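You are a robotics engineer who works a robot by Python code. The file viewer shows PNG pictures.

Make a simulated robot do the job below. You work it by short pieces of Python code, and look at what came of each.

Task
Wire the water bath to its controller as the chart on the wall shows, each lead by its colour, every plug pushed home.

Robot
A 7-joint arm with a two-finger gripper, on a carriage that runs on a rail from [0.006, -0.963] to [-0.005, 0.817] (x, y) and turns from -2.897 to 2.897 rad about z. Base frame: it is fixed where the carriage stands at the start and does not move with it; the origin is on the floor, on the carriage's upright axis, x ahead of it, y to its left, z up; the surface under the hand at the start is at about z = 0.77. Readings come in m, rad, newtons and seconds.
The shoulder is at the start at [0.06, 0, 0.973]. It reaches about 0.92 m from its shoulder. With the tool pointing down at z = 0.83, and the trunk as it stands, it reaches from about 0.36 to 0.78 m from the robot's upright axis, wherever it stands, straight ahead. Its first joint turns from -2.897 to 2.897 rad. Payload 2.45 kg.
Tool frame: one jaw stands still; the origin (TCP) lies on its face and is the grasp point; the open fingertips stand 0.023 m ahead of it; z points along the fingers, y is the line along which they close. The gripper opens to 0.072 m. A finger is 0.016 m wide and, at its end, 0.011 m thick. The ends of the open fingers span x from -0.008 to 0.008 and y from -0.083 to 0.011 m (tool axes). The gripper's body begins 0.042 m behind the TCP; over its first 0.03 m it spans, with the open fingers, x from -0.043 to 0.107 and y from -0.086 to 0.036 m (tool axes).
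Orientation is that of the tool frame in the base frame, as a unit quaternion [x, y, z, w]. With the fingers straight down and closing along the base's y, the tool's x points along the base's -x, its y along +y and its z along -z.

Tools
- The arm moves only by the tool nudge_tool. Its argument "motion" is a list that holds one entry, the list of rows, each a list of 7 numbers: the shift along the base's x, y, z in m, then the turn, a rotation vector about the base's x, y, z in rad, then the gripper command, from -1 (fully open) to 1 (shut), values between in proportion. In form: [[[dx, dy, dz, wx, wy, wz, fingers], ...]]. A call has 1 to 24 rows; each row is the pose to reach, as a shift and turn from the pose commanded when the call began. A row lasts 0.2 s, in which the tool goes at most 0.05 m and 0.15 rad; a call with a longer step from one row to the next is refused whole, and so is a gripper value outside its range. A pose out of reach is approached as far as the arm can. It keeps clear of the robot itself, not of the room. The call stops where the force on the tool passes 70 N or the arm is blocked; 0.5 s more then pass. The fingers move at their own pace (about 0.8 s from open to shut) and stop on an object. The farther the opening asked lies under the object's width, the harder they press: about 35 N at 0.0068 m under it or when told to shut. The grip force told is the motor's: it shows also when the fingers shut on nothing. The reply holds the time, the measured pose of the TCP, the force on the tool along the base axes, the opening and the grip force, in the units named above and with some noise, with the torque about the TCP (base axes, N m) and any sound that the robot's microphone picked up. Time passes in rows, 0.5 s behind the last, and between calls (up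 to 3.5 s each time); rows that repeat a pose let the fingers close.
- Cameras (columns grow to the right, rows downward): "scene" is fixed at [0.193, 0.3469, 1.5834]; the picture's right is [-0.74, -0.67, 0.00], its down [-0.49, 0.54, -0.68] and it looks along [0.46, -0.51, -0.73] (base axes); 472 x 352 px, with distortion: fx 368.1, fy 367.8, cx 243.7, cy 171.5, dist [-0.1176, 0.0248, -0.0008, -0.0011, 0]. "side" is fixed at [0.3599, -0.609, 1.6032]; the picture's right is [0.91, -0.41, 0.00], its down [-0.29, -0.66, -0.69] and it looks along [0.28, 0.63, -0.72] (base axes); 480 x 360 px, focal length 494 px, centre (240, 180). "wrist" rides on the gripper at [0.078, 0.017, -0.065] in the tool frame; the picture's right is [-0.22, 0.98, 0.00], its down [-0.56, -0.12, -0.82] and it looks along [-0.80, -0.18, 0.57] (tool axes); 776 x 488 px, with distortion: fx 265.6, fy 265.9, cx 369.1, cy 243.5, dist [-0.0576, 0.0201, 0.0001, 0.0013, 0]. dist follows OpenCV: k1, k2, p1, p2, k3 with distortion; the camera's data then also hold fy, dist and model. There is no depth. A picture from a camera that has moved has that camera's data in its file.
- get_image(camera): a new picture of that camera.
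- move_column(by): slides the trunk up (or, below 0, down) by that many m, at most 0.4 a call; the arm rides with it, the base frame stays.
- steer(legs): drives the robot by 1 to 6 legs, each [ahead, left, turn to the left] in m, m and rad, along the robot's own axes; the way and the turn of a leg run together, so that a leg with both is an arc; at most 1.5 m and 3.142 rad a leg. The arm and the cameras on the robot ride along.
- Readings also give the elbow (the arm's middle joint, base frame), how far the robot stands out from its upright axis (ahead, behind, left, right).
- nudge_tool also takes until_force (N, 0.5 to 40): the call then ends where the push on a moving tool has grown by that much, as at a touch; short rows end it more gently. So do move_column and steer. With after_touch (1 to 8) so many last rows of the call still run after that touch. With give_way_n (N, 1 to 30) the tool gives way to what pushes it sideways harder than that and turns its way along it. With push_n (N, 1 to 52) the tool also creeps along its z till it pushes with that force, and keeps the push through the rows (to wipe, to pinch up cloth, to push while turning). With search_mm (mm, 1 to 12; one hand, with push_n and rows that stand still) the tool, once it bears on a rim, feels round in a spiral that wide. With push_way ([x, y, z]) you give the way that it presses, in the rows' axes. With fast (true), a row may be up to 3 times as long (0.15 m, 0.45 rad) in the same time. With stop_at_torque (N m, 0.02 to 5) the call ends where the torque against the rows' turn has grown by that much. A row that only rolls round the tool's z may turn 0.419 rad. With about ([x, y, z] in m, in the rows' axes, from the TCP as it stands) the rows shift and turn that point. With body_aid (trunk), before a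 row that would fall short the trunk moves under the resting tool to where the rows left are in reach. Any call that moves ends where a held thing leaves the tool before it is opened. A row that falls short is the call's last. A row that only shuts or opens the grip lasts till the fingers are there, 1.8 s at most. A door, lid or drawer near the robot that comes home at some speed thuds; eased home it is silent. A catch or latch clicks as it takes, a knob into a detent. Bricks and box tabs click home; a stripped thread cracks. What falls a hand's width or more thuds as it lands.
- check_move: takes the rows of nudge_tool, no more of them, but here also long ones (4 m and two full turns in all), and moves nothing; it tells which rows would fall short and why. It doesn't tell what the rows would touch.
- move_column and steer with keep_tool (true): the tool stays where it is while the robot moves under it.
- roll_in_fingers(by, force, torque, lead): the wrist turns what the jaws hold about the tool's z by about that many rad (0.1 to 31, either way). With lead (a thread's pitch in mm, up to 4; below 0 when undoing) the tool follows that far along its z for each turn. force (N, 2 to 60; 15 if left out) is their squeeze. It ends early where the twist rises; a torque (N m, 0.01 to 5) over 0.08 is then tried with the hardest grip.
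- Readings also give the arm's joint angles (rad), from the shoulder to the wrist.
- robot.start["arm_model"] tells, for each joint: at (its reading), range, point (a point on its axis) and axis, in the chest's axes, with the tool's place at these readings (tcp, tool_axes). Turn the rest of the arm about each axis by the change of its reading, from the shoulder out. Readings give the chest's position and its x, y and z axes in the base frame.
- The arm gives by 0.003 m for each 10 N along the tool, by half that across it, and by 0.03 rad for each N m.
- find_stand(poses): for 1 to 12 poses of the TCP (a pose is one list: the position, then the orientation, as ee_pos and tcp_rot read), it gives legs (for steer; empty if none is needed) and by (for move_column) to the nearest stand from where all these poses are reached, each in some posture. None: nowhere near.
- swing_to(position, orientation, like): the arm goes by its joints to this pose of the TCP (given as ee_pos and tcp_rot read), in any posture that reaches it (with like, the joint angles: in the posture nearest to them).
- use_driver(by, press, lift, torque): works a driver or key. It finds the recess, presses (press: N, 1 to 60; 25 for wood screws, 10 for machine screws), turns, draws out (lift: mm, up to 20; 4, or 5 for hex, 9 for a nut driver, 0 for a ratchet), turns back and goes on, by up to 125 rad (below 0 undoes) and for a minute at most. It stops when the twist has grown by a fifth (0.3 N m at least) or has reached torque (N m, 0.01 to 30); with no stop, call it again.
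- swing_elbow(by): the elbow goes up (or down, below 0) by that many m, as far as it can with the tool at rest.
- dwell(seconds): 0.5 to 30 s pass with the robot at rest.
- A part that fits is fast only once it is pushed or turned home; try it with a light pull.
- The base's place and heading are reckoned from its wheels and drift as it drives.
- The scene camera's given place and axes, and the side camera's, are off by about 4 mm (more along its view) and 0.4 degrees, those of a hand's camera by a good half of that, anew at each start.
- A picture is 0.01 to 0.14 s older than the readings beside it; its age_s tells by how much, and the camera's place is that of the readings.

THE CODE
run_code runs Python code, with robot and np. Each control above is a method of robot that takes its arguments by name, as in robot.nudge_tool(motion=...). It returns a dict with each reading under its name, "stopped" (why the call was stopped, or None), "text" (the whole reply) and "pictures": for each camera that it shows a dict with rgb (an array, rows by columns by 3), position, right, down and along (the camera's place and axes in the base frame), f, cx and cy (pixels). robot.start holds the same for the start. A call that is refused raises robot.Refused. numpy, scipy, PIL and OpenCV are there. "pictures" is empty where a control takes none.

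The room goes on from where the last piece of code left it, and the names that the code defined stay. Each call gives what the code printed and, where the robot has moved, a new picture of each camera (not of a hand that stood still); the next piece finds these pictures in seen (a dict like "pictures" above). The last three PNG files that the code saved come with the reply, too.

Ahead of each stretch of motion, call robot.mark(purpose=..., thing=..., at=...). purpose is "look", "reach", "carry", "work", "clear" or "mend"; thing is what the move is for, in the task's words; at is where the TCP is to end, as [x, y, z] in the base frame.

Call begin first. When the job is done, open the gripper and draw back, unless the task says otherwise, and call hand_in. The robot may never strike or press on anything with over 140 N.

Request:
begin()

```text
The code runs in /workdir/runs/start0.
t: 0.0
ee_pos: [0.3864, -0.4163, 1.0667]
tcp_rot: [0.0, 1.0, 0.0, 0.0]
wrist_force: [0.5, -0.9, -0.1]
torque: [-0.04, -0.05, 0.0]
width: 0.072
gripper_force: 0.1
joint angles: [1.175, 0.476, 0.405, 1.464, -0.618, 1.471, -1.171]
elbow: [0.1592, -0.1932, 1.3172]
trunk travel left (down, up): [-0.456, 0.134]
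robot x, y, heading: [0.0001, -0.0046, -0.001]
stands out: [0.449, 0.228, 1.028, 1.174]
chest position: [-0.0005, -0.0009, 0.9721]
chest axes: [[1.0, 0.0, 0.0], [0.0, 1.0, 0.0], [0.0, 0.0, 1.0]]
at 0 s; pictures: scene, wrist, side
```

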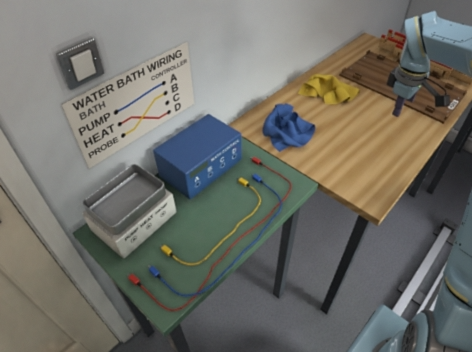

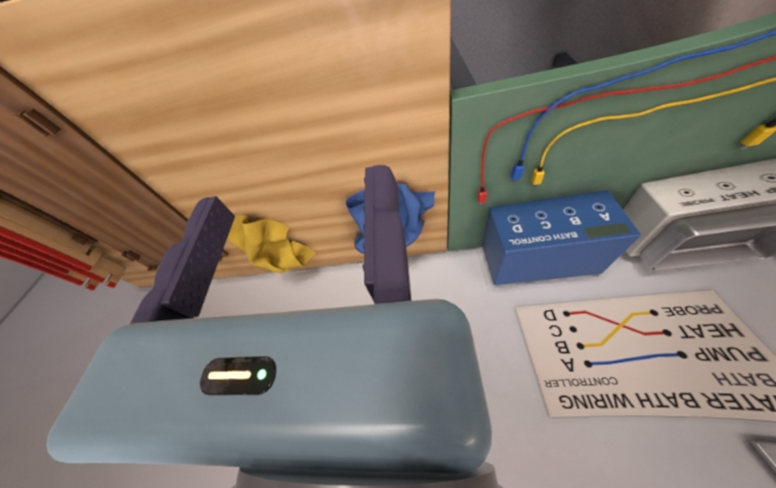

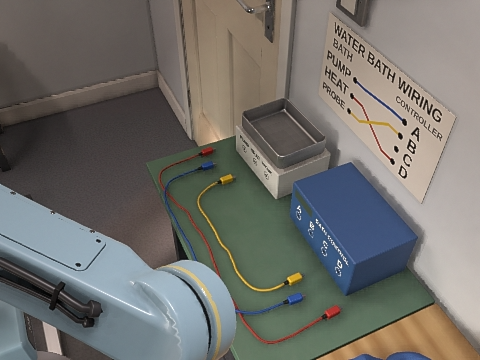

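```python
from PIL import Image
import cv2
print(robot.start.keys())
for k,v in robot.start.items():
    if k not in('pictures','text'): print(k,v)
for k,p in robot.start['pictures'].items():
    print(k,{a:(b if a!='rgb' else b.shape) for a,b in p.items()})
def up(p,name,box=None,s=3):
    im=Image.fromarray(p['rgb'] if isinstance(p,dict) else p)
    if box: im=im.crop(box)
    im=im.resize((int(im.width*s),int(im.height*s)),Image.BICUBIC); im.save(name)
P0=robot.start['pictures']
up(P0['scene'],'a.png',(50,30,330,340),4)
up(P0['side'],'b.png',(130,0,470,360),4)
up(P0['wrist'],'c.png',(440,0,776,430),3)
```

```text
dict_keys(['stopped', 'text', 't', 'ee_pos', 'tcp_rot', 'wrist_force', 'torque', 'width', 'gripper_force', 'joint angles', 'elbow', 'trunk travel left (down, up)', 'robot x, y, heading', 'stands out', 'chest position', 'chest axes', 'pictures', 'arm_model'])
stopped None
t 0.0
ee_pos [0.3864, -0.4163, 1.0667]
tcp_rot [0.0, 1.0, 0.0, 0.0]
wrist_force [0.5, -0.9, -0.1]
torque [-0.04, -0.05, 0.0]
width 0.072
gripper_force 0.1
joint angles [1.175, 0.476, 0.405, 1.464, -0.618, 1.471, -1.171]
elbow [0.1592, -0.1932, 1.3172]
trunk travel left (down, up) [-0.456, 0.134]
robot x, y, heading [0.0001, -0.0046, -0.001]
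stands out [0.449, 0.228, 1.028, 1.174]
chest position [-0.0005, -0.0009, 0.9721]
chest axes [[1.0, 0.0, 0.0], [0.0, 1.0, 0.0], [0.0, 0.0, 1.0]]
arm_model {'at': [1.17391, 0.4763, 0.40544, 1.46503, -0.61715, 1.47061, -1.17112], 'range': [[-2.86234, 2.86234], [-1.46608, 2.05949], [-2.56563, 2.56563], [0.03491, 2.56563], [-2.86234, 2.86234], [-2.86234, 2.86234], [-3.00197, 3.00197]], 'point': [[0.06, 0.0, -0.1684], [0.06, 0.0, 0.0], [0.0816, -0.0515, 0.1082], [0.1579, -0.1946, 0.3446], [0.234, -0.2749, 0.3464], [0.387, -0.4164, 0.2747], [0.387, -0.4164, 0.2047]], 'axis': [[0.0, 0.0, -1.0], [0.9223, 0.3866, 0.0], [0.1772, -0.4229, 0.8887], [0.712, 0.6785, 0.1809], [0.6944, -0.642, -0.3251], [0.7978, 0.337, -0.5], [0.0002, 0.0001, -1.0]], 'slides': [False, False, False, False, False, False, False], 'tcp': [0.3871, -0.4164, 0.0931], 'tool_axes': [[-1.0, -0.0001, -0.0002], [-0.0001, 1.0, 0.0001], [0.0002, 0.0001, -1.0]]}
scene {'position': array([0.193 , 0.3469, 1.5834]), 'right': array([-0.7394, -0.6732,  0.    ]), 'down': array([-0.4916,  0.5399, -0.6833]), 'along': array([ 0.46  , -0.5052, -0.7302]), 'f': 368.1, 'cx': 243.7, 'cy': 171.5, 'fy': 367.8, 'dist': array([-0.1176,  0.0248, -0.0008, -0.0011,  0.    ]), 'model': 'radial', 'age_s': 0.024, 'rgb': (352, 472, 3)}
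wrist {'position': array([ 0.3086, -0.3984,  1.1314]), 'right': array([0.2173, 0.9761, 0.0025]), 'down': array([ 0.5588, -0.1265,  0.8196]), 'along': array([ 0.8003, -0.1767, -0.573 ]), 'f': 265.6, 'cx': 369.1, 'cy': 243.5, 'fy': 265.9, 'dist': array([-0.0576,  0.0201,  0.0001,  0.0013,  0.    ]), 'model': 'radial', 'age_s': 0.025, 'rgb': (488, 776, 3)}
side {'position': array([ 0.3599, -0.609 ,  1.6032]), 'right': array([ 0.9134, -0.407 ,  0.    ]), 'down': array([-0.2939, -0.6595, -0.6919]), 'along': array([ 0.2816,  0.632 , -0.722 ]), 'f': 494.5, 'cx': 240.0, 'cy': 180.0, 'age_s': 0.014, 'rgb': (360, 480, 3)}
at 0 s; pictures: a.png, b.png, c.png
```

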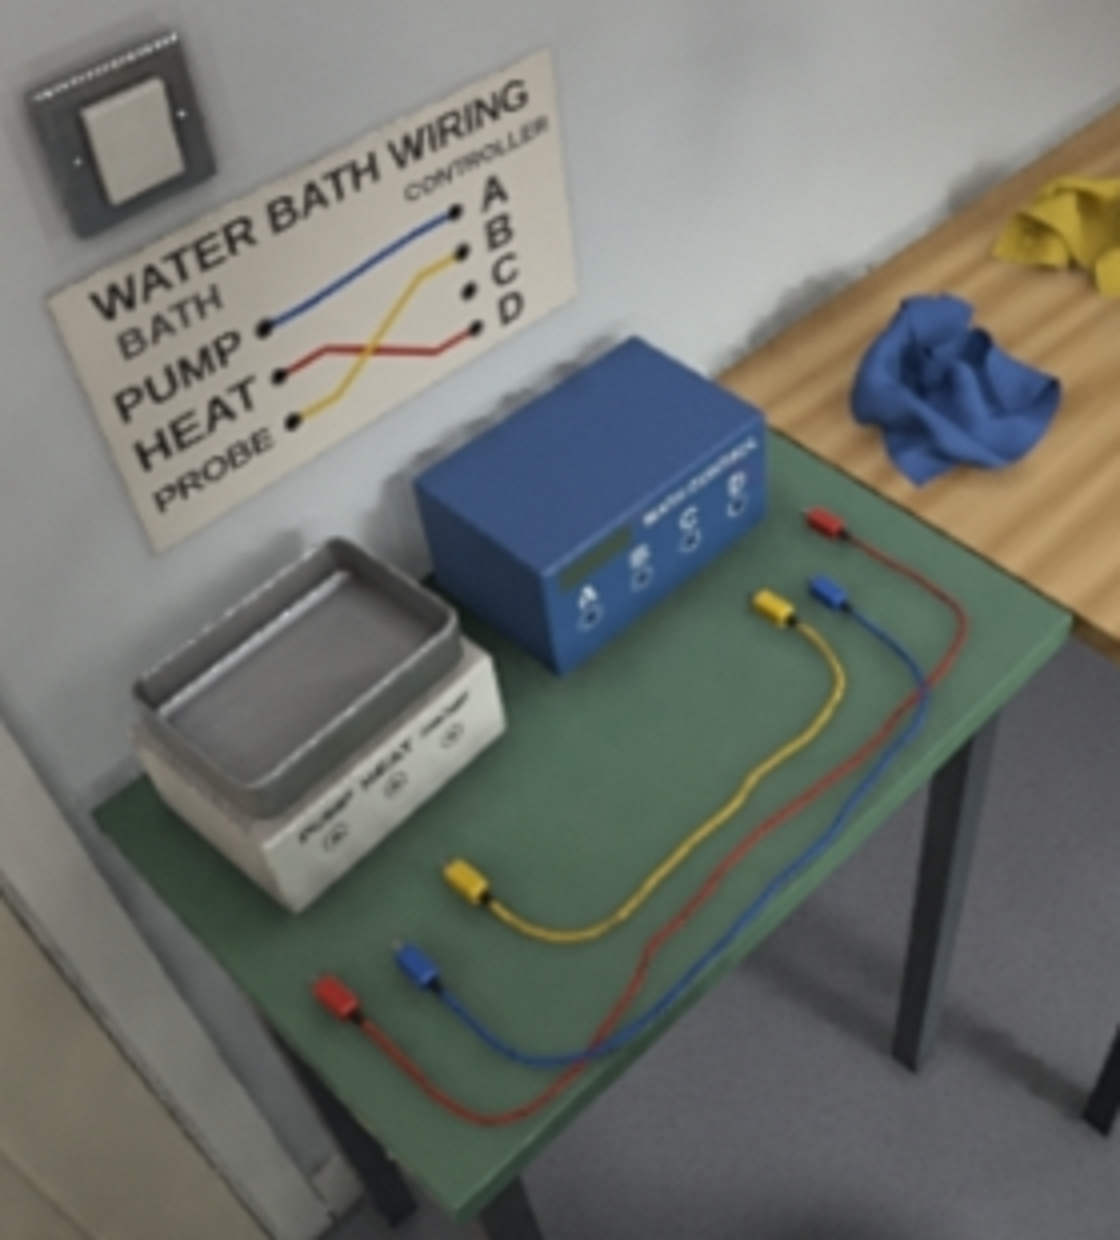

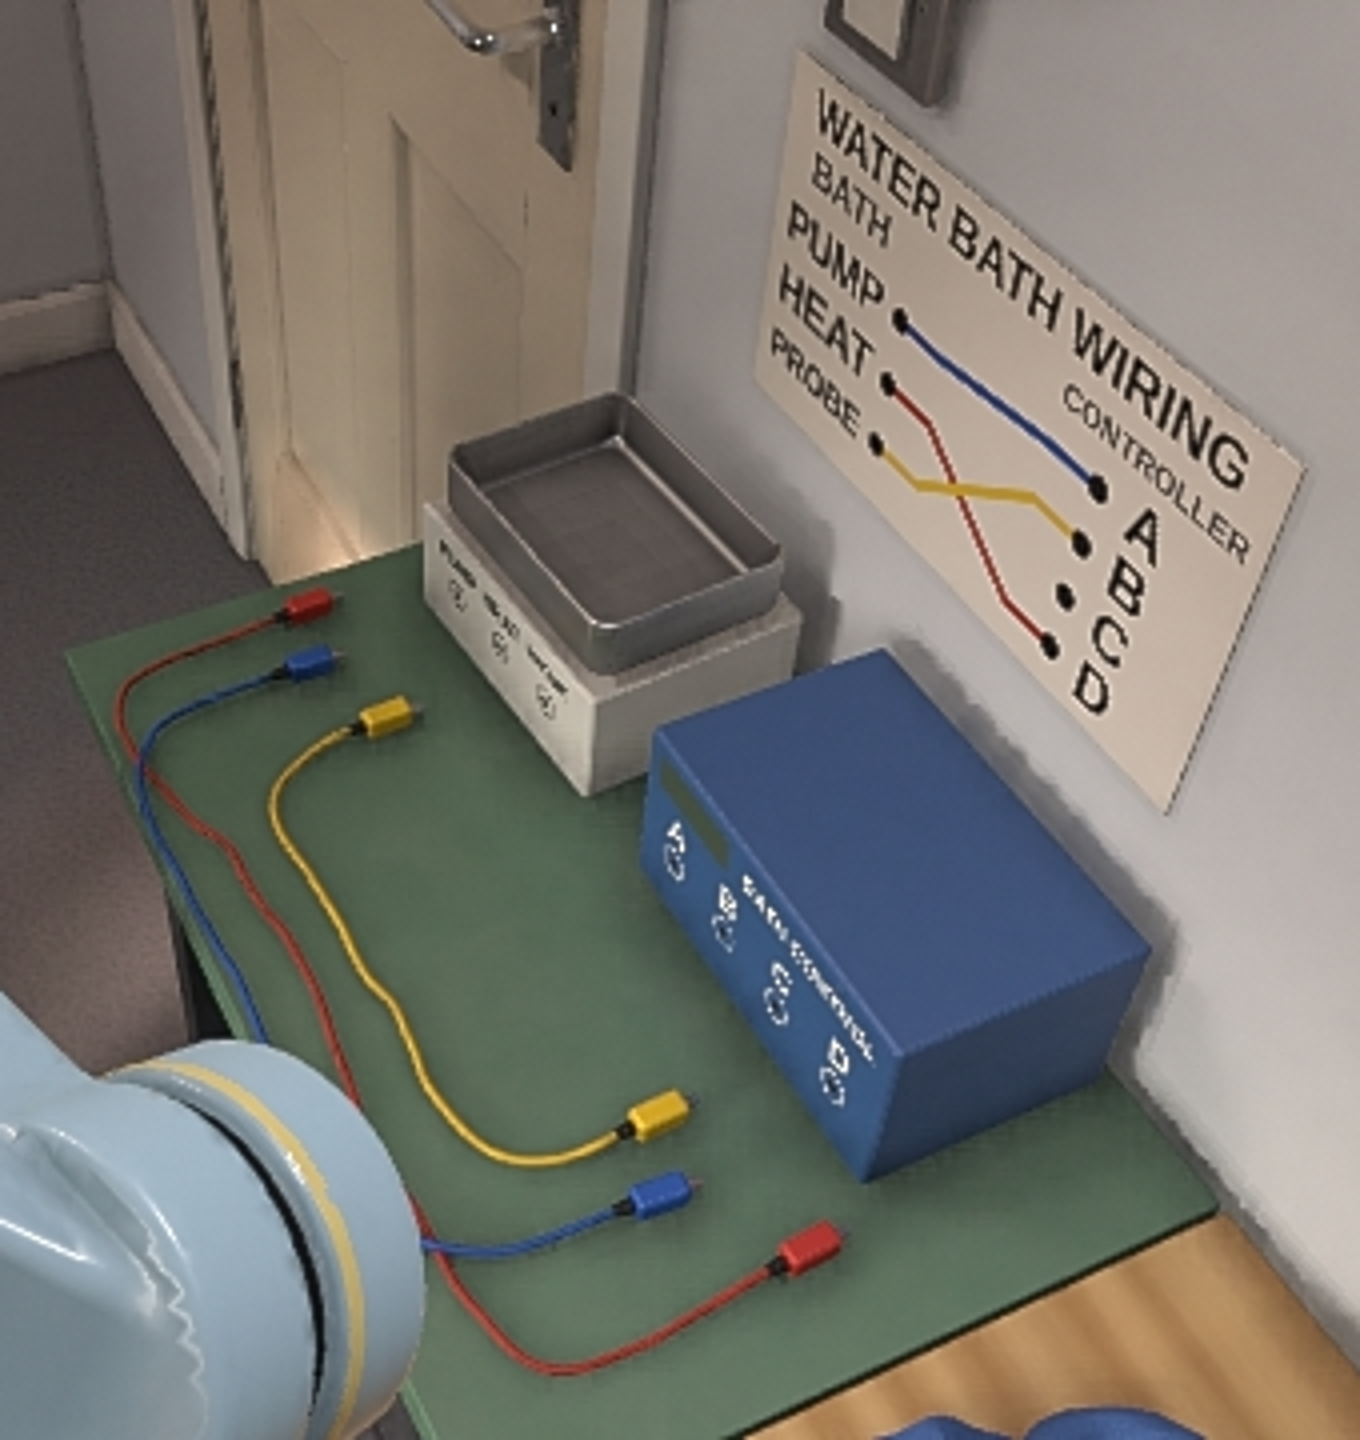

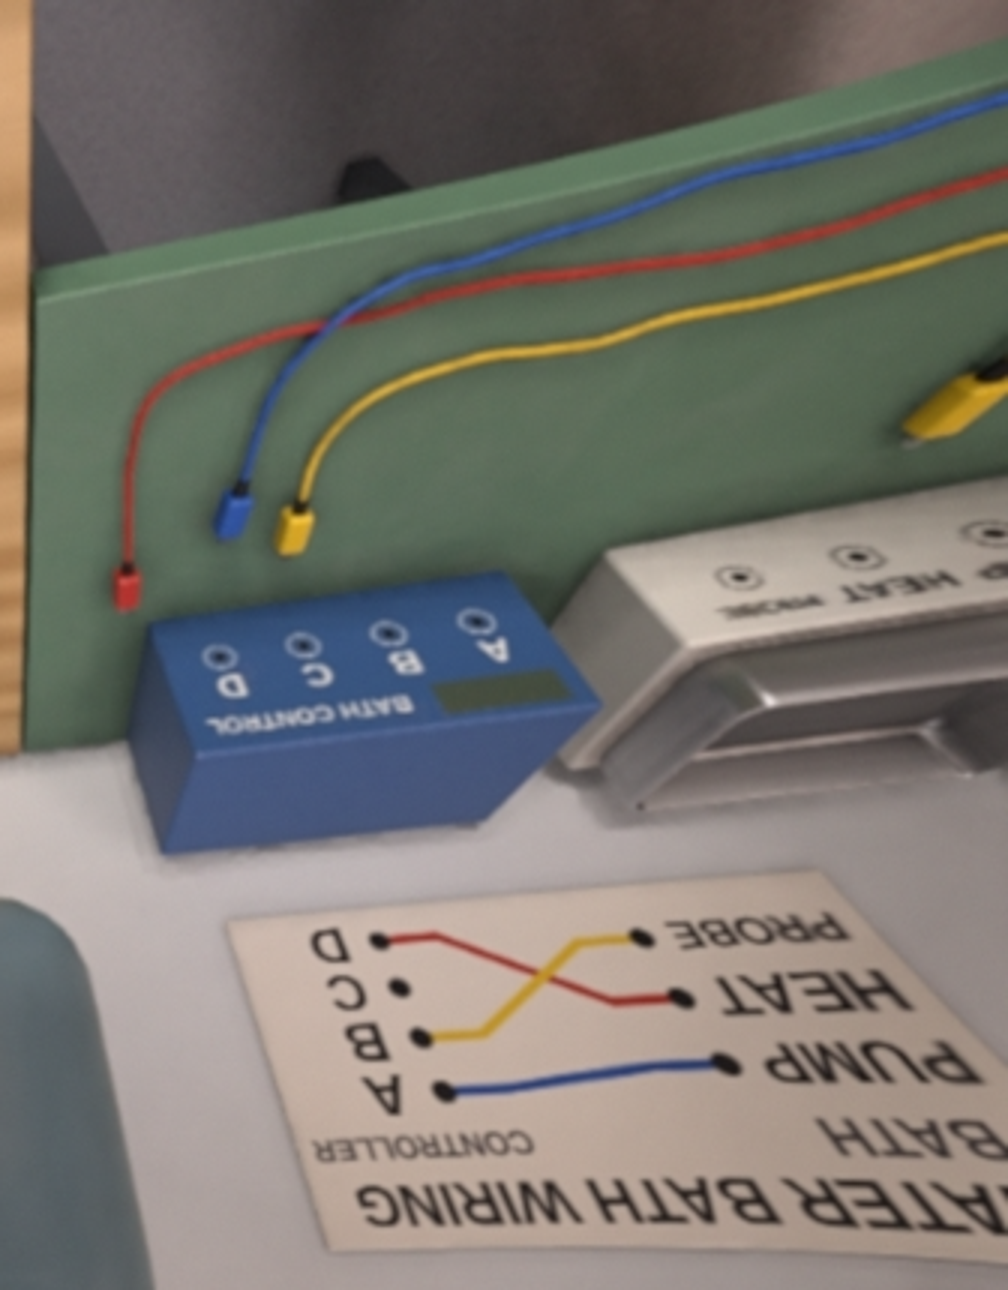

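```python
from scipy.spatial.transform import Rotation as Rot
from scipy.optimize import least_squares
def KD(p):
    K=np.array([[p['f'],0,p['cx']],[0,p.get('fy',p['f']),p['cy']],[0,0,1.]])
    D=np.array(p.get('dist',np.zeros(5)),float)
    return K,D
def Rm(p):
    R=np.array([p['right'],p['down'],p['along']],float)
    u,s,vt=np.linalg.svd(R); return u@vt
def ray(p,uv):
    K,D=KD(p)
    n=cv2.undistortPointsIter(np.array([[uv]],float),K,D,None,None,(3,100,1e-10))[0,0]
    d=Rm(p).T@np.array([n[0],n[1],1]); return np.array(p['position'],float),d/np.linalg.norm(d)
def proj(p,X):
    K,D=KD(p); X=np.atleast_2d(np.array(X,float))
    Xc=(X-p['position'])@Rm(p).T
    return cv2.projectPoints(Xc,np.zeros(3),np.zeros(3),K,D)[0][:,0].squeeze()
def tri(obs):
    A=np.zeros((3,3));b=np.zeros(3)
    for p,uv in obs:
        o,d=ray(p,uv);M=np.eye(3)-np.outer(d,d);A+=M;b+=M@o
    X=np.linalg.solve(A,b)
    return X,[np.round(proj(p,X)-uv,1) for p,uv in obs]
def onz(p,uv,z):
    o,d=ray(p,uv);return o+d*(z-o[2])/d[2]
sc=lambda x,y:(P0['scene'],np.array([50+x/4-.5,30+y/4-.5]))
sd=lambda x,y:(P0['side'],np.array([130+x/4-.5,y/4-.5]))
wr=lambda x,y:(P0['wrist'],np.array([440+x/3-.5,y/3-.5]))
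pts={'A':[sc(591,616),sd(675,861),wr(477,622)],
'B':[sc(641,578),sd(723,931),wr(389,634)],
'C':[sc(690,541),sd(777,1005),wr(303,646)],
'D':[sc(737,505),sd(833,1085),wr(220,657)],
'PUMP':[sc(336,837),sd(457,596),wr(992,533)],
'HEAT':[sc(396,784),sd(501,648),wr(857,557)],
'PROBE':[sc(453,736),sd(546,703),wr(739,577)],
'ctl_tfl':[sc(546,572),sd(655,732),wr(601,704)],
'ctl_tfr':[sc(765,414),sd(900,1056),wr(197,755)],
'ctl_tbr':[sc(634,337),sd(1151,950),wr(163,853)],
'ctl_tbl':[sc(415,483),sd(884,650),wr(482,822)],
'ctl_bfl':[sc(562,676),sd(642,862),wr(503,571)],
'ctl_bfr':[sd(866,1181),wr(152,624)],
'bath_bfr':[sc(507,724),sd(586,797),wr(608,550)],
'bath_tfr':[sc(492,660),sd(592,699),wr(692,649)],
'bath_bfl':[sc(296,912),sd(425,597)],
'bath_tfl':[sc(263,846),sd(424,505)],
'rimfr':[sc(456,622),sd(605,628)],
'redC':[sc(826,523),sd(810,1246),wr(126,591)],
'blueC':[sc(828,592),sd(661,1195),wr(233,514)],
'yelC':[sc(773,607),sd(658,1115),wr(294,531)],
'redB':[sc(336,997),sd(309,606)],
'blueB':[sc(417,965),sd(310,663)],
'yelB':[sc(466,880),sd(386,716),wr(945,408)],
'tab_fr':[sc(1071,620),wr(37,298)],
'tab_fl':[sc(453,1205),sd(66,655)],
}
W={}
for k,o in pts.items():
    X,e=tri(o);W[k]=X;print(k,X.round(4),e)
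```

```text
A [ 0.7384 -0.0627  0.8133] [array([0.5, 1.3]), array([1.4, 1.5]), array([2.4, 2. ])]
B [ 0.7391 -0.1118  0.8126] [array([0.5, 1.2]), array([1.6, 1.4]), array([2.3, 1.7])]
C [ 0.74   -0.1618  0.8123] [array([0.4, 1. ]), array([1.3, 1.6]), array([2.1, 1.7])]
D [ 0.7402 -0.2118  0.8124] [array([0.4, 1. ]), array([1.1, 1.6]), array([1.7, 1.8])]
PUMP [0.7213 0.1679 0.8124] [array([0.8, 1.7]), array([2.1, 1.2]), array([6.1, 1.4])]
HEAT [0.7253 0.1177 0.8129] [array([0.7, 1.6]), array([1.8, 1.1]), array([4.1, 1.7])]
PROBE [0.7292 0.0683 0.8123] [array([0.6, 1.3]), array([1.6, 1.2]), array([3.3, 1.6])]
ctl_tfl [ 0.7381 -0.0317  0.8814] [array([0.7, 1.8]), array([1.8, 1.2]), array([2.8, 2.5])]
ctl_tfr [ 0.7423 -0.2448  0.8799] [array([0.3, 1. ]), array([1.1, 1.5]), array([1.6, 1.8])]
ctl_tbr [ 0.878  -0.2429  0.8795] [array([0.1, 1.1]), array([1. , 1.8]), array([1.3, 1.9])]
ctl_tbl [ 0.8749 -0.0288  0.8804] [array([0.1, 0.5]), array([1.6, 1.8]), array([2.9, 1. ])]
ctl_bfl [ 0.739  -0.0305  0.7762] [array([0.4, 1.2]), array([1.2, 1.7]), array([2.4, 2. ])]
ctl_bfr [ 0.7458 -0.2419  0.7695] [array([0.6, 1.4]), array([1.4, 0.3])]
bath_bfr [0.7333 0.0241 0.7767] [array([0.8, 1.7]), array([1.4, 1.3]), array([2.3, 2.3])]
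bath_tfr [0.7331 0.0259 0.8526] [array([0.1, 0.4]), array([1.4, 1.5]), array([3.7, 0.6])]
bath_bfl [0.7159 0.2102 0.7847] [array([0.9, 0.8]), array([ 0.9, -0.9])]
bath_tfl [0.7164 0.2103 0.8584] [array([1.3, 1.2]), array([ 1.2, -1.3])]
rimfr [0.7422 0.039  0.8948] [array([0.3, 0.3]), array([ 0.3, -0.3])]
redC [ 0.6989 -0.2666  0.7819] [array([0.4, 0.7]), array([1.1, 1.7]), array([1.9, 1.3])]
blueC [ 0.6503 -0.214   0.7806] [array([0.7, 1.1]), array([1.1, 1.1]), array([1.5, 1.9])]
yelC [ 0.67   -0.1757  0.7812] [array([0.7, 1.1]), array([1.4, 1.2]), array([1.9, 1.6])]
redB [0.6479 0.2283 0.7883] [array([1.3, 1.1]), array([ 1.2, -1.1])]
blueB [0.63   0.1818 0.7882] [array([1.1, 0.9]), array([ 1.1, -1. ])]
yelB [0.6572 0.1228 0.7796] [array([1. , 1.7]), array([2.6, 1.4]), array([7.4, 0.8])]
tab_fr [ 0.51   -0.3261  0.7651] [array([0.3, 0.5]), array([-0.1,  1.4])]
tab_fl [0.5047 0.2585 0.7778] [array([2. , 1.6]), array([ 1.9, -1.5])]
at 0 s; pictures: none, as the robot has not moved
```

```python
def grab(cam,n=6):
    ps=[robot.get_image(camera=cam) for _ in range(n)]
    p=dict(ps[-1]['pictures'][cam])
    p['rgb']=np.mean([q['pictures'][cam]['rgb'].astype(float) for q in ps],0).round().astype(np.uint8)
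    for k in('position','right','down','along'):
        p[k]=np.mean([q['pictures'][cam][k] for q in ps],0)
    if 'ee_pos' in ps[-1]:
        p['ee']=np.mean([q['ee_pos'] for q in ps],0); p['q']=np.array(ps[-1]['tcp_rot'])
    p['last']={k:v for k,v in ps[-1].items() if k!='pictures'}
    return p
S0={c:grab(c) for c in('scene','side','wrist')}
print(S0['wrist']['last'])
up(S0['side'],'a.png',(270,255,360,335),14)
up(S0['side'],'b.png',(185,125,285,205),13)
up(S0['wrist'],'c.png',(465,150,625,240),8)
```

```text
{'stopped': None, 'text': 'taken', 'taken': ''}
at 0 s; pictures: a.png, b.png, c.png
```

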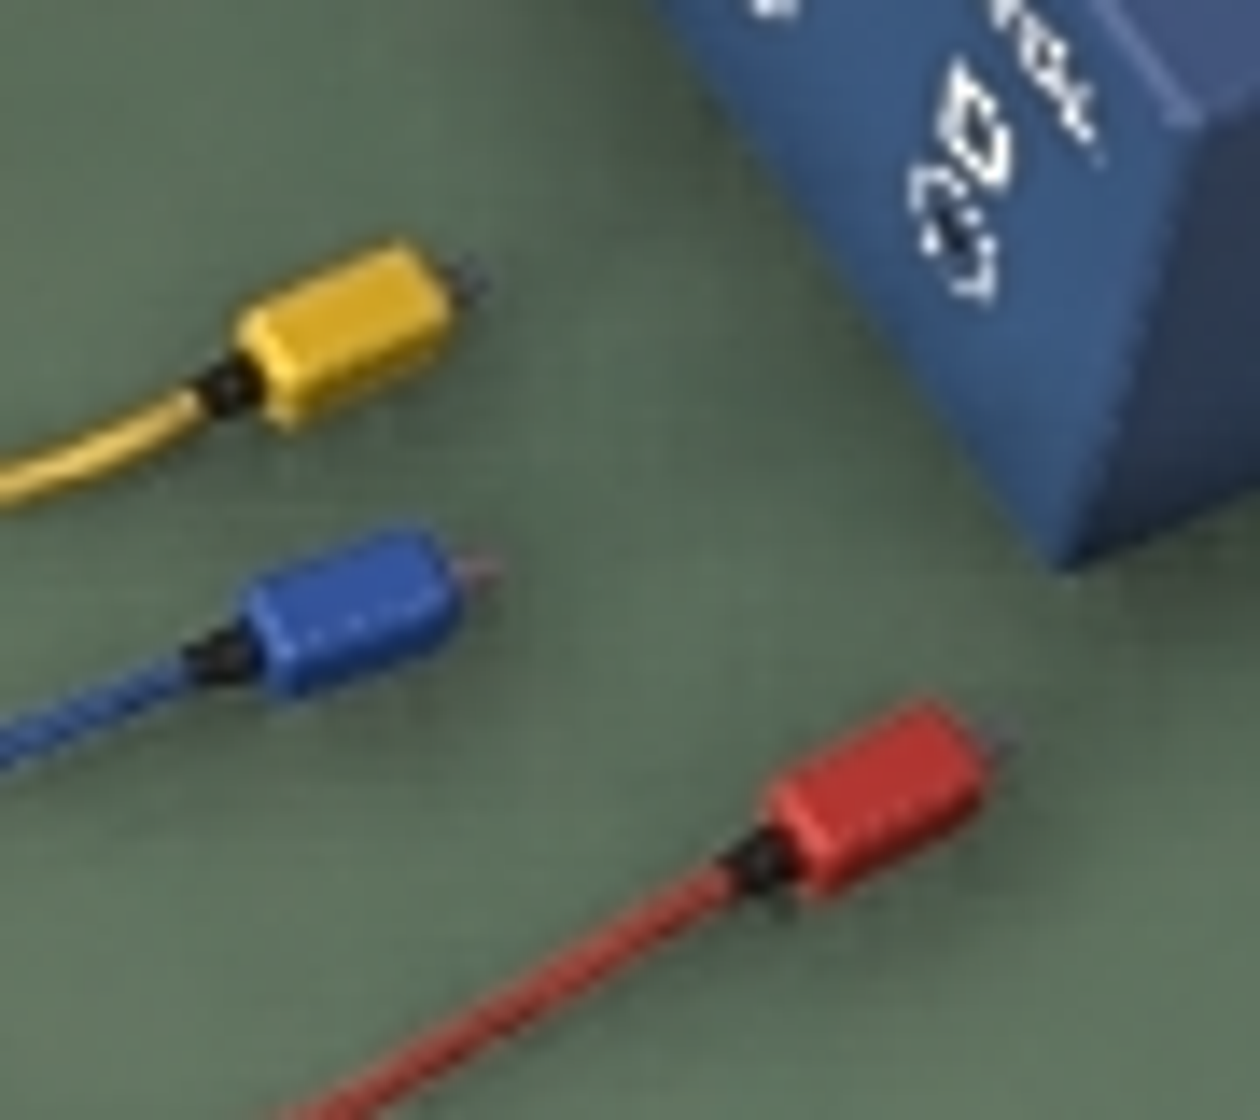

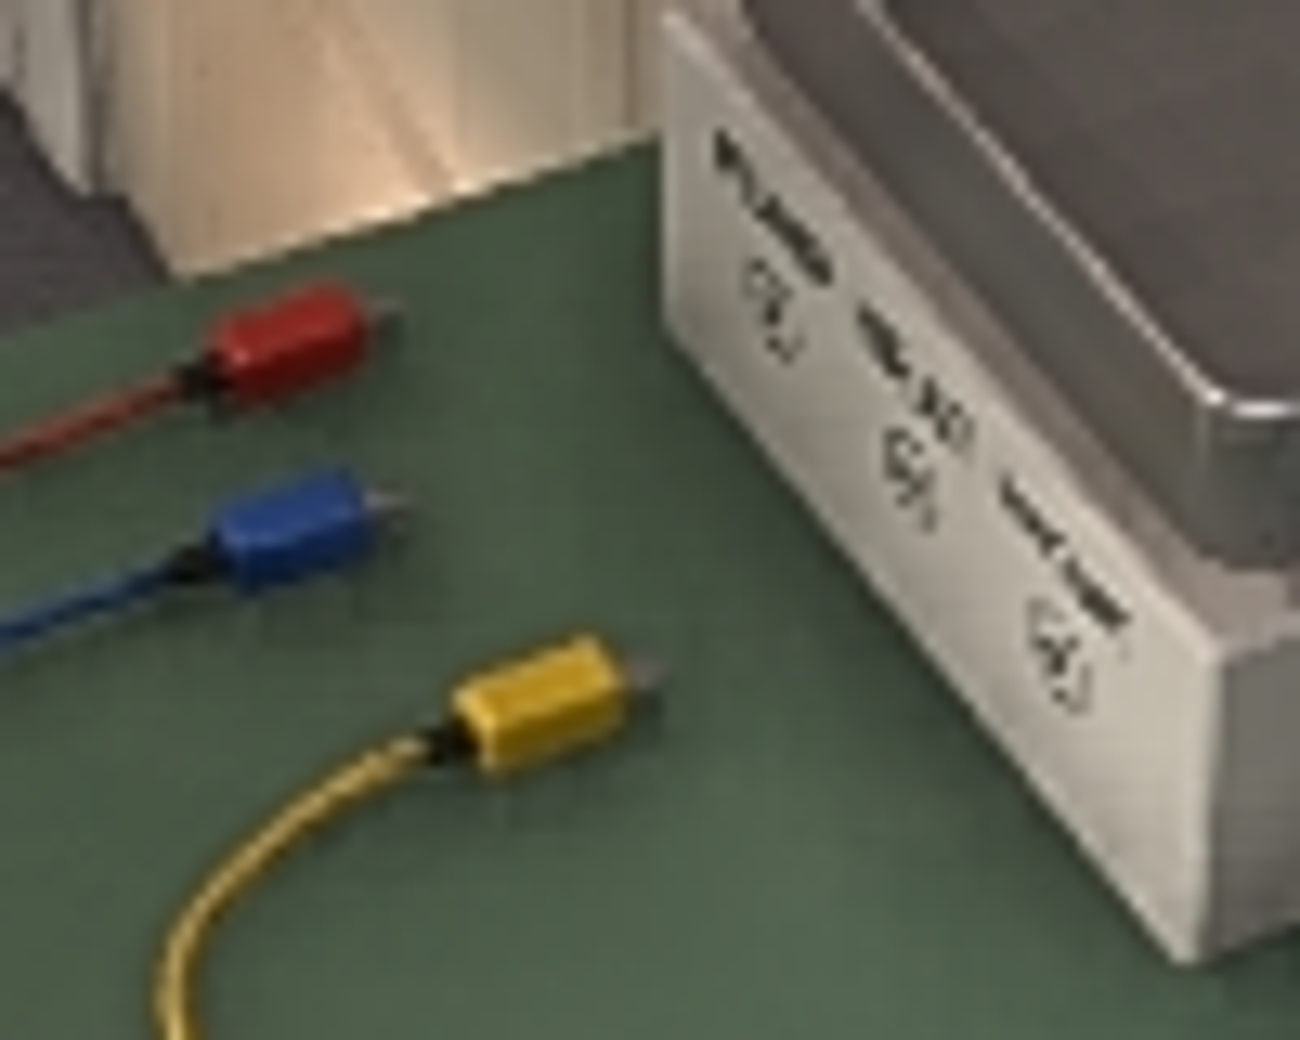

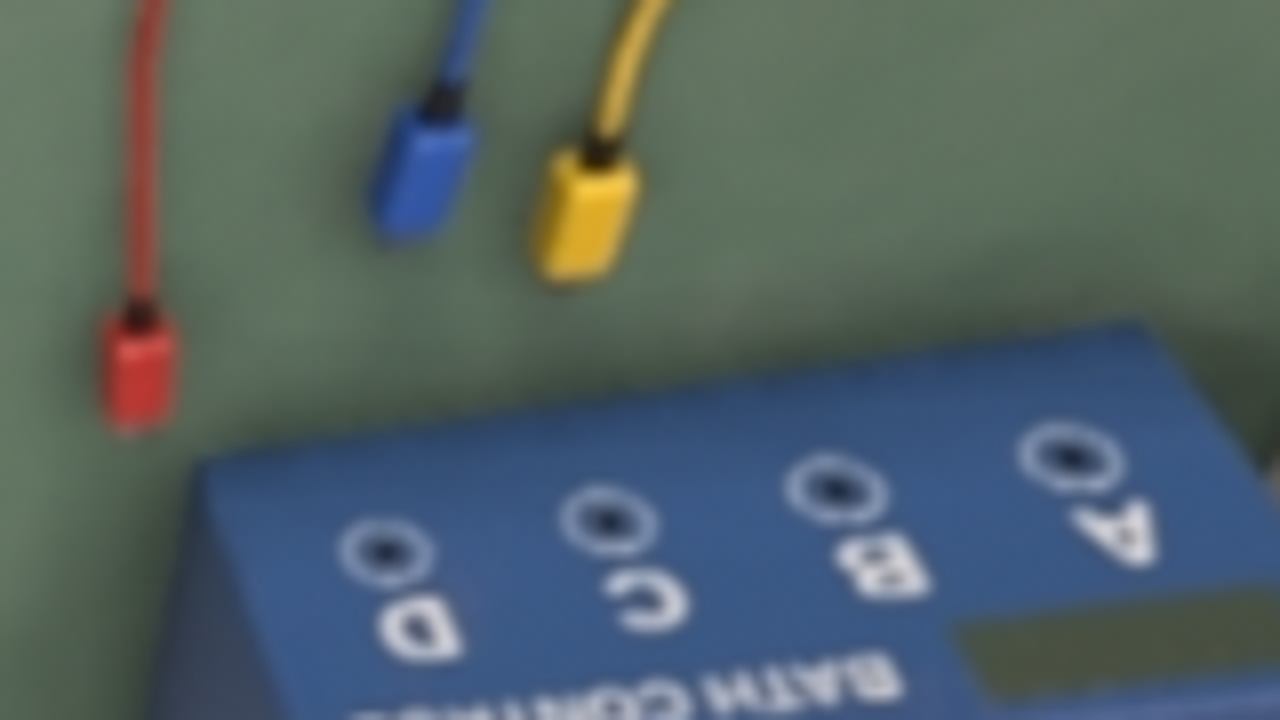

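```python
def adj(p,d):
    q=dict(p);R=Rm(p)@Rot.from_rotvec(d[3:]).as_matrix().T
    q['right'],q['down'],q['along']=R;q['position']=np.array(p['position'])+d[:3];return q
names=list(pts);cams=['scene','side','wrist']
cid=lambda p:[i for i,c in enumerate(cams) if P0[c] is p][0]
def res(x):
    D=x[:18].reshape(3,6);X=x[18:].reshape(-1,3);r=[]
    C=[adj(P0[c],D[i]) for i,c in enumerate(cams)]
    for j,k in enumerate(names):
        for p,uv in pts[k]: r+=list((proj(C[cid(p)],X[j])-uv)/(0.3 if k in('A','B','C','D','PUMP','HEAT','PROBE') else 0.8))
    for i,(a,b) in enumerate([(.004,.005),(.004,.005),(.002,.003)]): r+=list(D[i,:3]/a)+list(D[i,3:]/b)
    g=lambda ks:np.array([X[names.index(k),2] for k in ks])
    for ks,s in((['A','B','C','D'],.0003),(['PUMP','HEAT','PROBE'],.0003),(['redC','blueC','yelC','redB','blueB','yelB'],.001),(['ctl_bfl','ctl_bfr','bath_bfr','bath_bfl','tab_fr','tab_fl'],.002)):
        z=g(ks);r+=list((z-z.mean())/s)
    return np.array(r)
x0=np.r_[np.zeros(18),np.array([W[k] for k in names]).ravel()]
s=least_squares(res,x0,loss='soft_l1',x_scale=0.001)
D0=s.x[:18].reshape(3,6);print(D0.round(4),s.cost)
W1={k:s.x[18:].reshape(-1,3)[j] for j,k in enumerate(names)}
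for k in names:print(k,W1[k].round(4))
up(S0['scene'],'a.png',(360,0,472,130),9)
```

```text
[[-0.0023  0.0011  0.0001  0.0004  0.0039  0.0036]
 [ 0.0003 -0.0003 -0.0032 -0.0018  0.002  -0.0092]
 [ 0.0004 -0.0002  0.0006  0.0007 -0.0002 -0.0003]] 15.362241460509944
A [ 0.7415 -0.0627  0.8074]
B [ 0.7417 -0.1125  0.8073]
C [ 0.7425 -0.1627  0.8073]
D [ 0.7426 -0.2129  0.8073]
PUMP [0.7247 0.1684 0.8069]
HEAT [0.7285 0.1186 0.8071]
PROBE [0.7321 0.0686 0.807 ]
ctl_tfl [ 0.7407 -0.0317  0.8763]
ctl_tfr [ 0.7445 -0.2461  0.8754]
ctl_tbr [ 0.8816 -0.2445  0.8741]
ctl_tbl [ 0.8788 -0.0299  0.8756]
ctl_bfl [ 0.7424 -0.03    0.7695]
ctl_bfr [ 0.7467 -0.2451  0.7687]
bath_bfr [0.7364 0.0253 0.7698]
bath_tfr [0.7362 0.0248 0.8488]
bath_bfl [0.723  0.212  0.7694]
bath_tfl [0.7233 0.2117 0.8452]
rimfr [0.7482 0.0382 0.8837]
redC [ 0.7019 -0.2676  0.7754]
blueC [ 0.6522 -0.2146  0.7751]
yelC [ 0.6723 -0.1762  0.7752]
redB [0.6535 0.23   0.775 ]
blueB [0.6351 0.1829 0.7751]
yelB [0.6605 0.1222 0.7744]
tab_fr [ 0.5081 -0.3258  0.767 ]
tab_fl [0.5079 0.2603 0.768 ]
at 0 s; pictures: a.png
```

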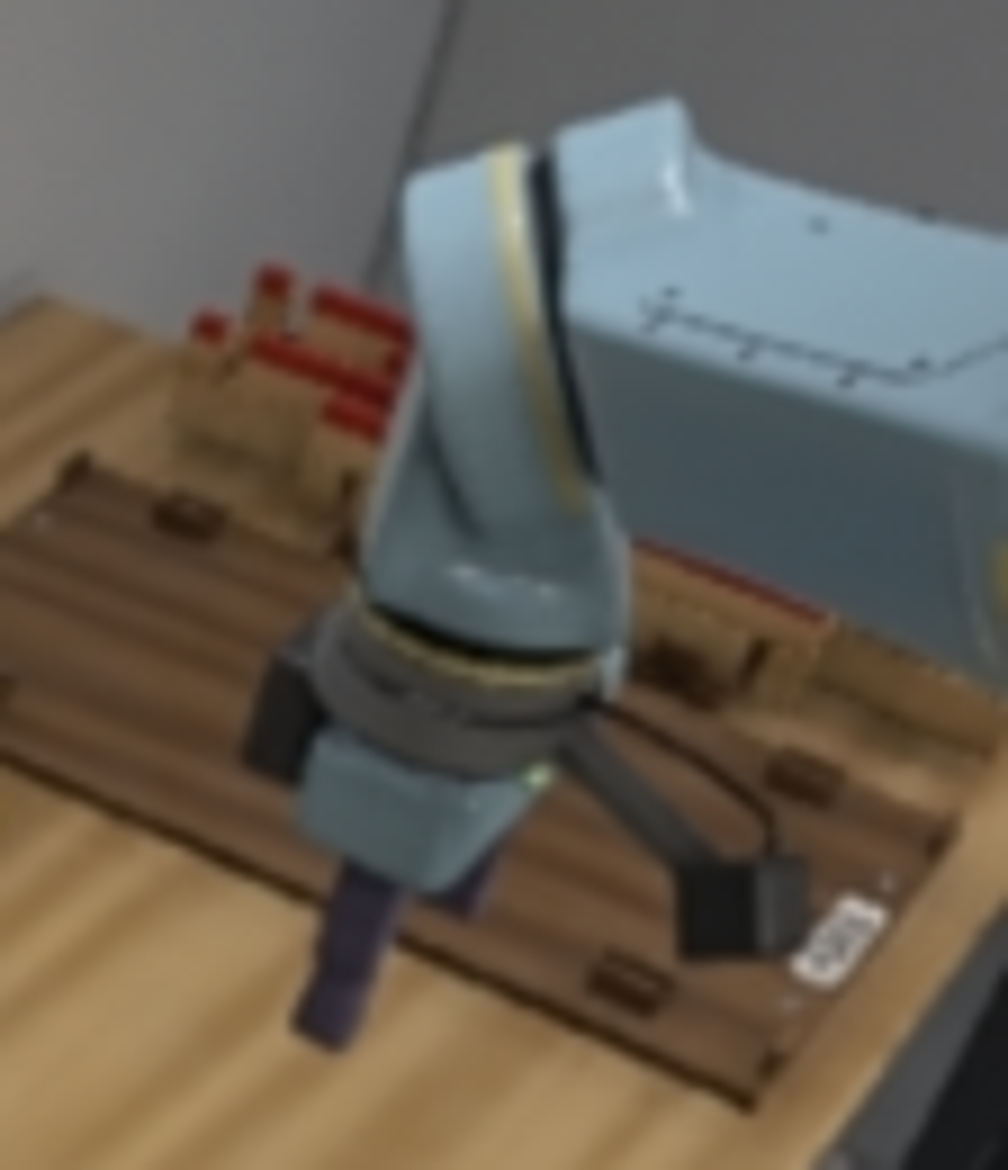

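```python
CS={c:adj(S0[c],D0[i]) for i,c in enumerate(cams)}
def rect(p,c,z,half=0.035,n=350):
    # top view: up=+x, left=+y
    a=np.linspace(half,-half,n)
    X,Y=np.meshgrid(c[0]+a,c[1]+a,indexing='ij')
    uv=proj(p,np.c_[X.ravel(),Y.ravel(),np.full(n*n,z)]).reshape(n,n,2).astype(np.float32)
    im=cv2.remap(p['rgb'],uv[...,0],uv[...,1],cv2.INTER_CUBIC)
    for t in np.arange(-half+0.005,half,0.01):
        pass
    for t in np.arange(-.03,.031,.01):
        for u in np.arange(-.03,.031,.01):
            cv2.circle(im,(int((half-t)/2/half*(n-1)),int((half-u)/2/half*(n-1))),1,(255,255,255),-1)
    return im
rows=[np.hstack([rect(CS[c],W1[k],0.782) for c in cams]) for k in('yelC','blueC','redC')]
Image.fromarray(np.vstack(rows)).save('a.png')
rows=[np.hstack([rect(CS[c],W1[k],0.782) for c in cams]) for k in('yelB','blueB','redB')]
Image.fromarray(np.vstack(rows)).save('b.png')
TH=np.radians(27)
R0=Rot.from_quat([0,1,0,0])
def ori(yaw,th=TH): return Rot.from_euler('z',yaw)*Rot.from_euler('y',-th)*R0
print(ori(0).as_matrix().round(3))
poses=[list(W1[k]+[0,.008,.02])+list(ori(0).as_quat()) for k in('yelC','blueC','redC','yelB','blueB','redB')]+[list(W1[k]+[-.015,.008,.02])+list(ori(0).as_quat()) for k in('A','B','D','PUMP','HEAT','PROBE')]
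print(robot.find_stand(poses=poses)['text'])
st=np.array(robot.start['ee_pos'])
seq=[poses[i] for i in(0,7,1,6,2,8,3,11,4,9,5,10)]
rows=[list(np.array(p[:3])-st)+list((Rot.from_quat(p[3:])*R0.inv()).as_rotvec())+[0] for p in seq]
print(robot.check_move(motion=[rows])['text'])
```

```text
[[-0.891  0.     0.454]
 [ 0.     1.     0.   ]
 [-0.454  0.    -0.891]]
legs: []
by: 0.0
every row is in reach
at 0 s; pictures: scene, wrist, side, a.png, b.png
```

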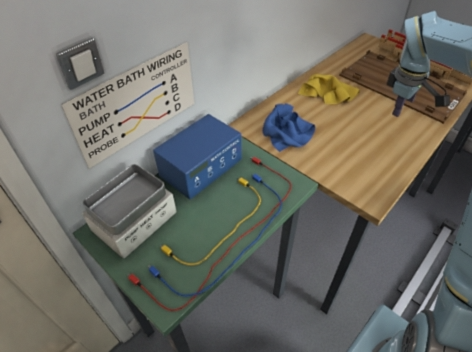

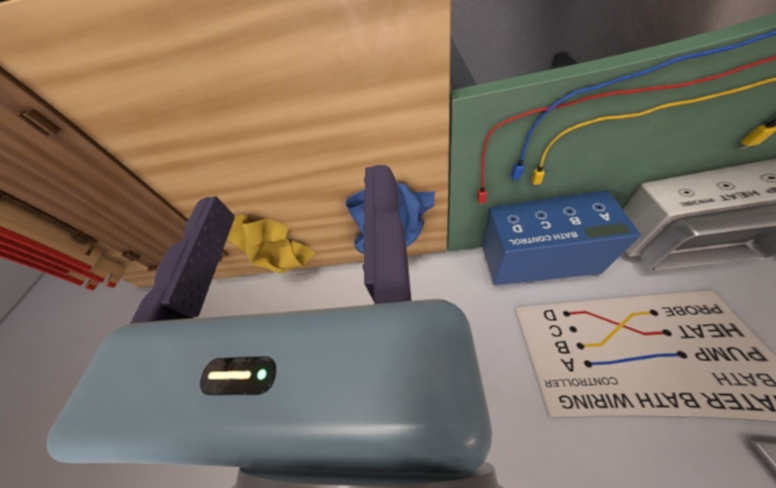

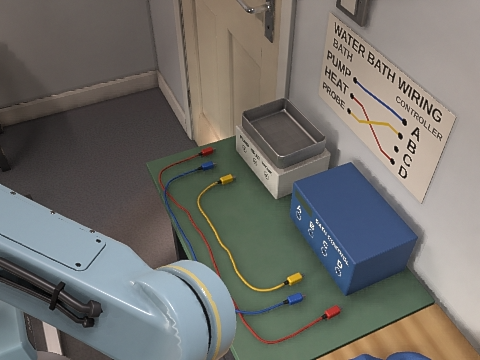

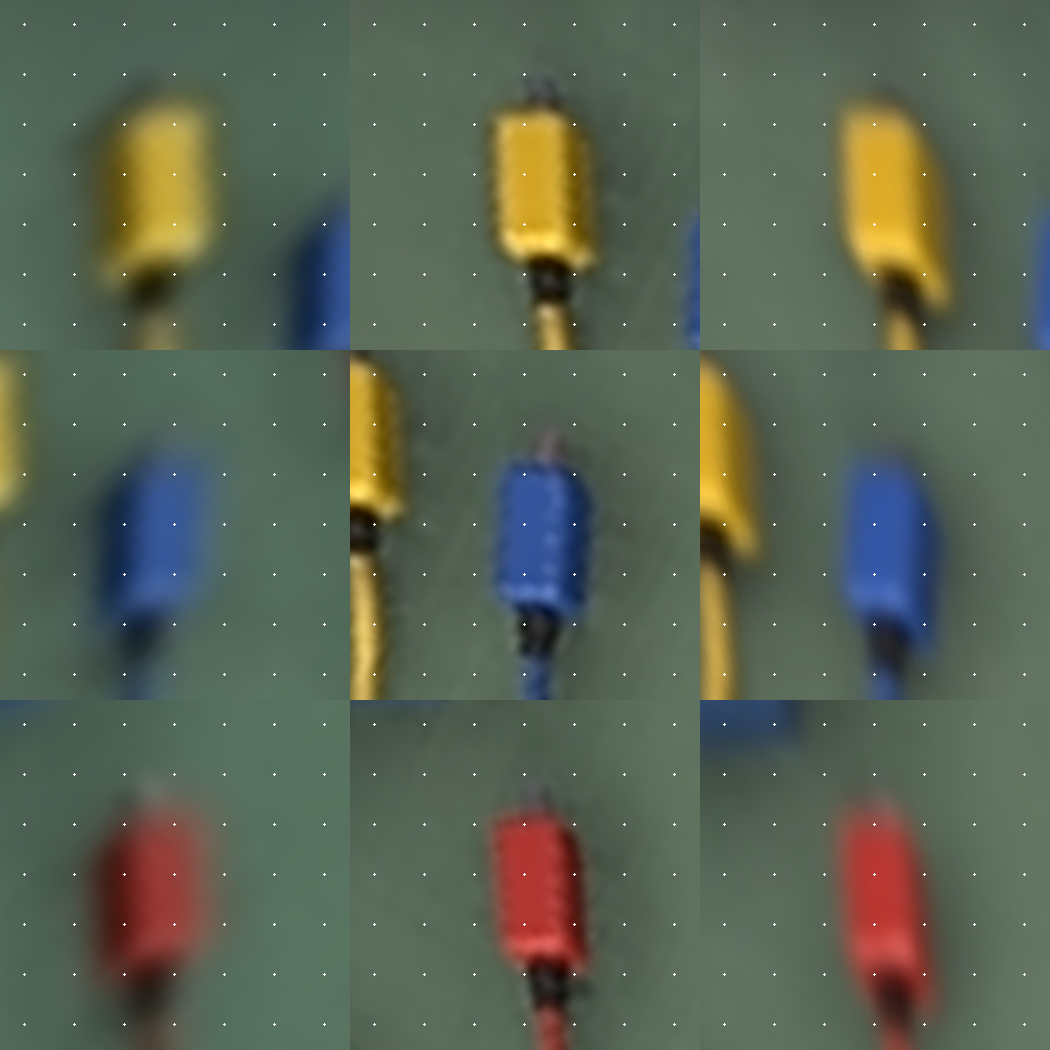

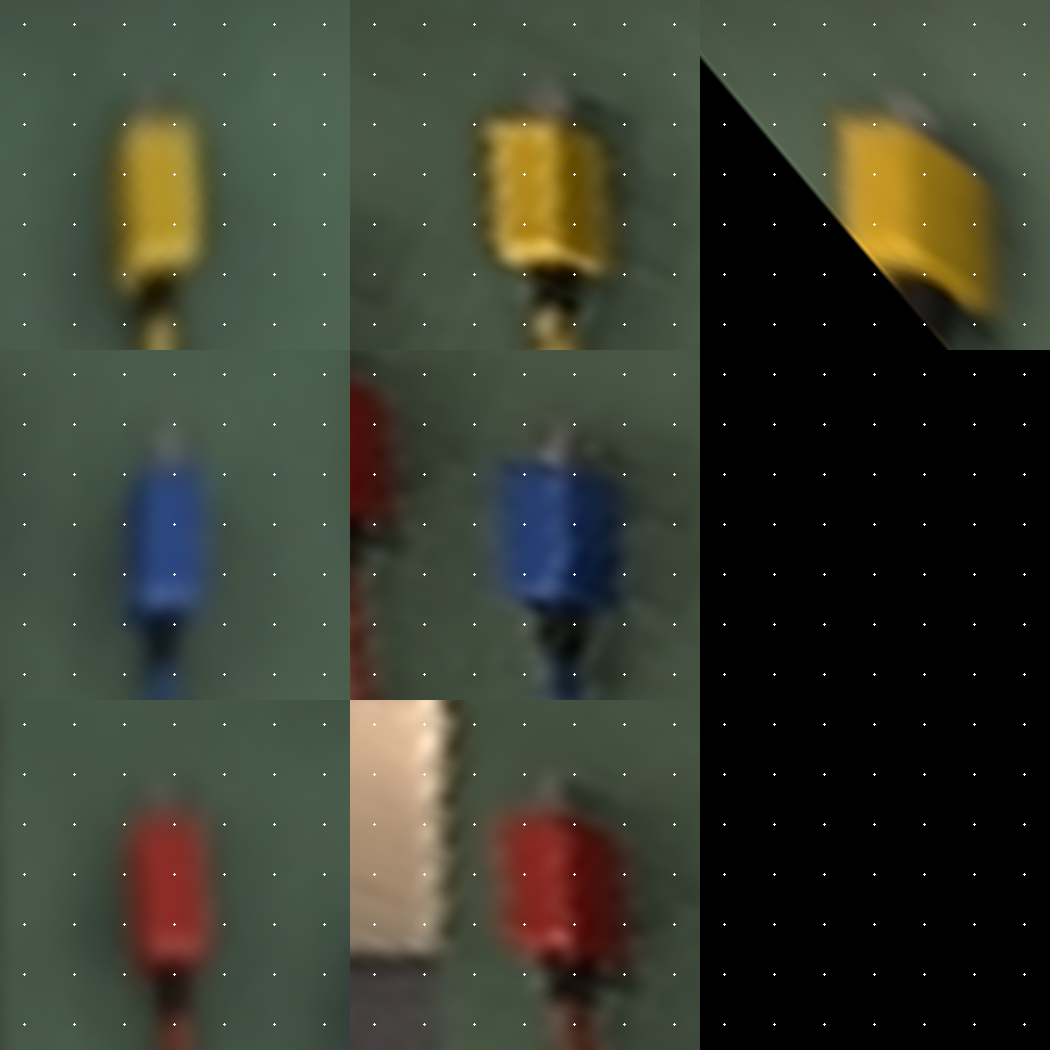

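```python
from scipy.interpolate import BSpline
CMD={'p':np.array(robot.start['ee_pos'],float),'R':R0,'g':-1.0}
gw=lambda w:1-2*w/0.072
def rowsfor(ctrl,R1=None,w=None,n=None,vmax=0.04,rfrac=1.0,gfrac=(0,1),hold=0):
    p0,Ra,g0=CMD['p'],CMD['R'],CMD['g']
    R1=Ra if R1 is None else R1; g1=g0 if w is None else (1.0 if w<=0 else gw(w))
    P=np.array([p0]+[np.array(c,float) for c in ctrl]);k=min(len(P)-1,2)
    kn=np.r_[np.zeros(k),np.linspace(0,1,len(P)-k+1),np.ones(k)]
    C=BSpline(kn,P,k)(np.linspace(0,1,400));L=np.r_[0,np.cumsum(np.linalg.norm(np.diff(C,axis=0),axis=1))]+np.arange(400)*1e-12
    rv=(R1*Ra.inv()).as_rotvec()
    if n is None: n=int(max(2,np.ceil(1.5*L[-1]/vmax),np.ceil(1.5*np.linalg.norm(rv)/0.13/rfrac)))
    rows=[]
    for i in range(1,n+1):
        t=i/n;s=3*t*t-2*t**3
        p=np.array([np.interp(s*L[-1],L,C[:,j]) for j in range(3)])
        tr=min(1,t/rfrac);sr=3*tr*tr-2*tr**3
        sg=np.clip((t-gfrac[0])/(gfrac[1]-gfrac[0]),0,1)
        rows.append([float(v) for v in list(p-p0)+list(rv*sr)+[g0+(g1-g0)*sg]])
    return rows+[rows[-1]]*hold
LOG=[]
def send(rows,**kw):
    r=robot.nudge_tool(motion=[rows],**kw);LOG.append(r)
    l=np.array(rows[-1])
    CMD['g']=l[6]
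    if r['stopped'] is None and not any(k in kw for k in('push_n','give_way_n')):
        CMD['p']=CMD['p']+l[:3];CMD['R']=Rot.from_rotvec(l[3:6])*CMD['R']
    else:
        CMD['p']=np.array(r['ee_pos']);CMD['R']=Rot.from_rotvec(l[3:6])*CMD['R']
    print('stopped',r['stopped'],'pos',r['ee_pos'],'err mm',((np.array(r['ee_pos'])-CMD['p'])*1e3).round(1),'rot err',(Rot.from_quat(r['tcp_rot'])*CMD['R'].inv()).as_rotvec().round(4),'F',r['wrist_force'],'T',r['torque'],'w',r['width'],r['gripper_force'],[ln for ln in r['text'].split('\n') if any(s in ln for s in('sound','mean','heard','click','felt','search'))])
    return r
def go(ctrl,R1=None,w=None,kw={},**a): return send(rowsfor(ctrl,R1,w,**a),**kw)
ZT=0.768
def ax(yaw): return np.array([np.cos(yaw),np.sin(yaw),0]),np.array([-np.sin(yaw),np.cos(yaw),0])
yaw=np.radians(3);u,v=ax(yaw)
g=np.r_[W1['yelC'][:2],ZT+0.026]-0.008*u+0.011*v
pre=g-0.05*ori(yaw).as_matrix()[:,2]
robot.mark(purpose='reach',thing='yellow lead, plug for the controller',at=list(g))
r=go([pre+[-.06,-.03,.1],pre],ori(yaw),0.026,vmax=0.045,rfrac=0.85,gfrac=(0,.6))
print(r['text'])
V={};V['yC_pre']=grab('wrist');V['yC_pre']['r']=r
up(V['yC_pre'],'a.png',(240,30,640,330),3.5)
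```

```text
stopped None pos [0.6397, -0.1658, 0.8389] err mm [-1.4  1.   0.3] rot err [-0.0019 -0.0013 -0.0014] F [-0.2, 0.0, 0.5] T [0.01, 0.0, 0.0] w 0.0265 0.1 []
t: 3.5
ee_pos: [0.6397, -0.1658, 0.8389]
tcp_rot: [-0.025, 0.972, 0.005, 0.234]
wrist_force: [-0.2, 0.0, 0.5]
torque: [0.01, 0.0, 0.0]
width: 0.0265
gripper_force: 0.1
joint angles: [0.541, 0.778, 0.309, 1.766, -0.234, 0.213, -0.297]
elbow: [0.3338, -0.1493, 1.2381]
joints allow a turn about the tool's z of: [4.712, -3.491]
trunk travel left (down, up): [-0.456, 0.134]
robot x, y, heading: [0.0001, -0.0046, -0.001]
stands out: [0.659, 0.228, 1.028, 1.174]
chest position: [-0.0005, -0.0009, 0.9721]
chest axes: [[1.0, 0.0, 0.0], [0.0, 1.0, 0.0], [0.0, 0.0, 1.0]]
at 4 s; pictures: scene, wrist, side, a.png
```

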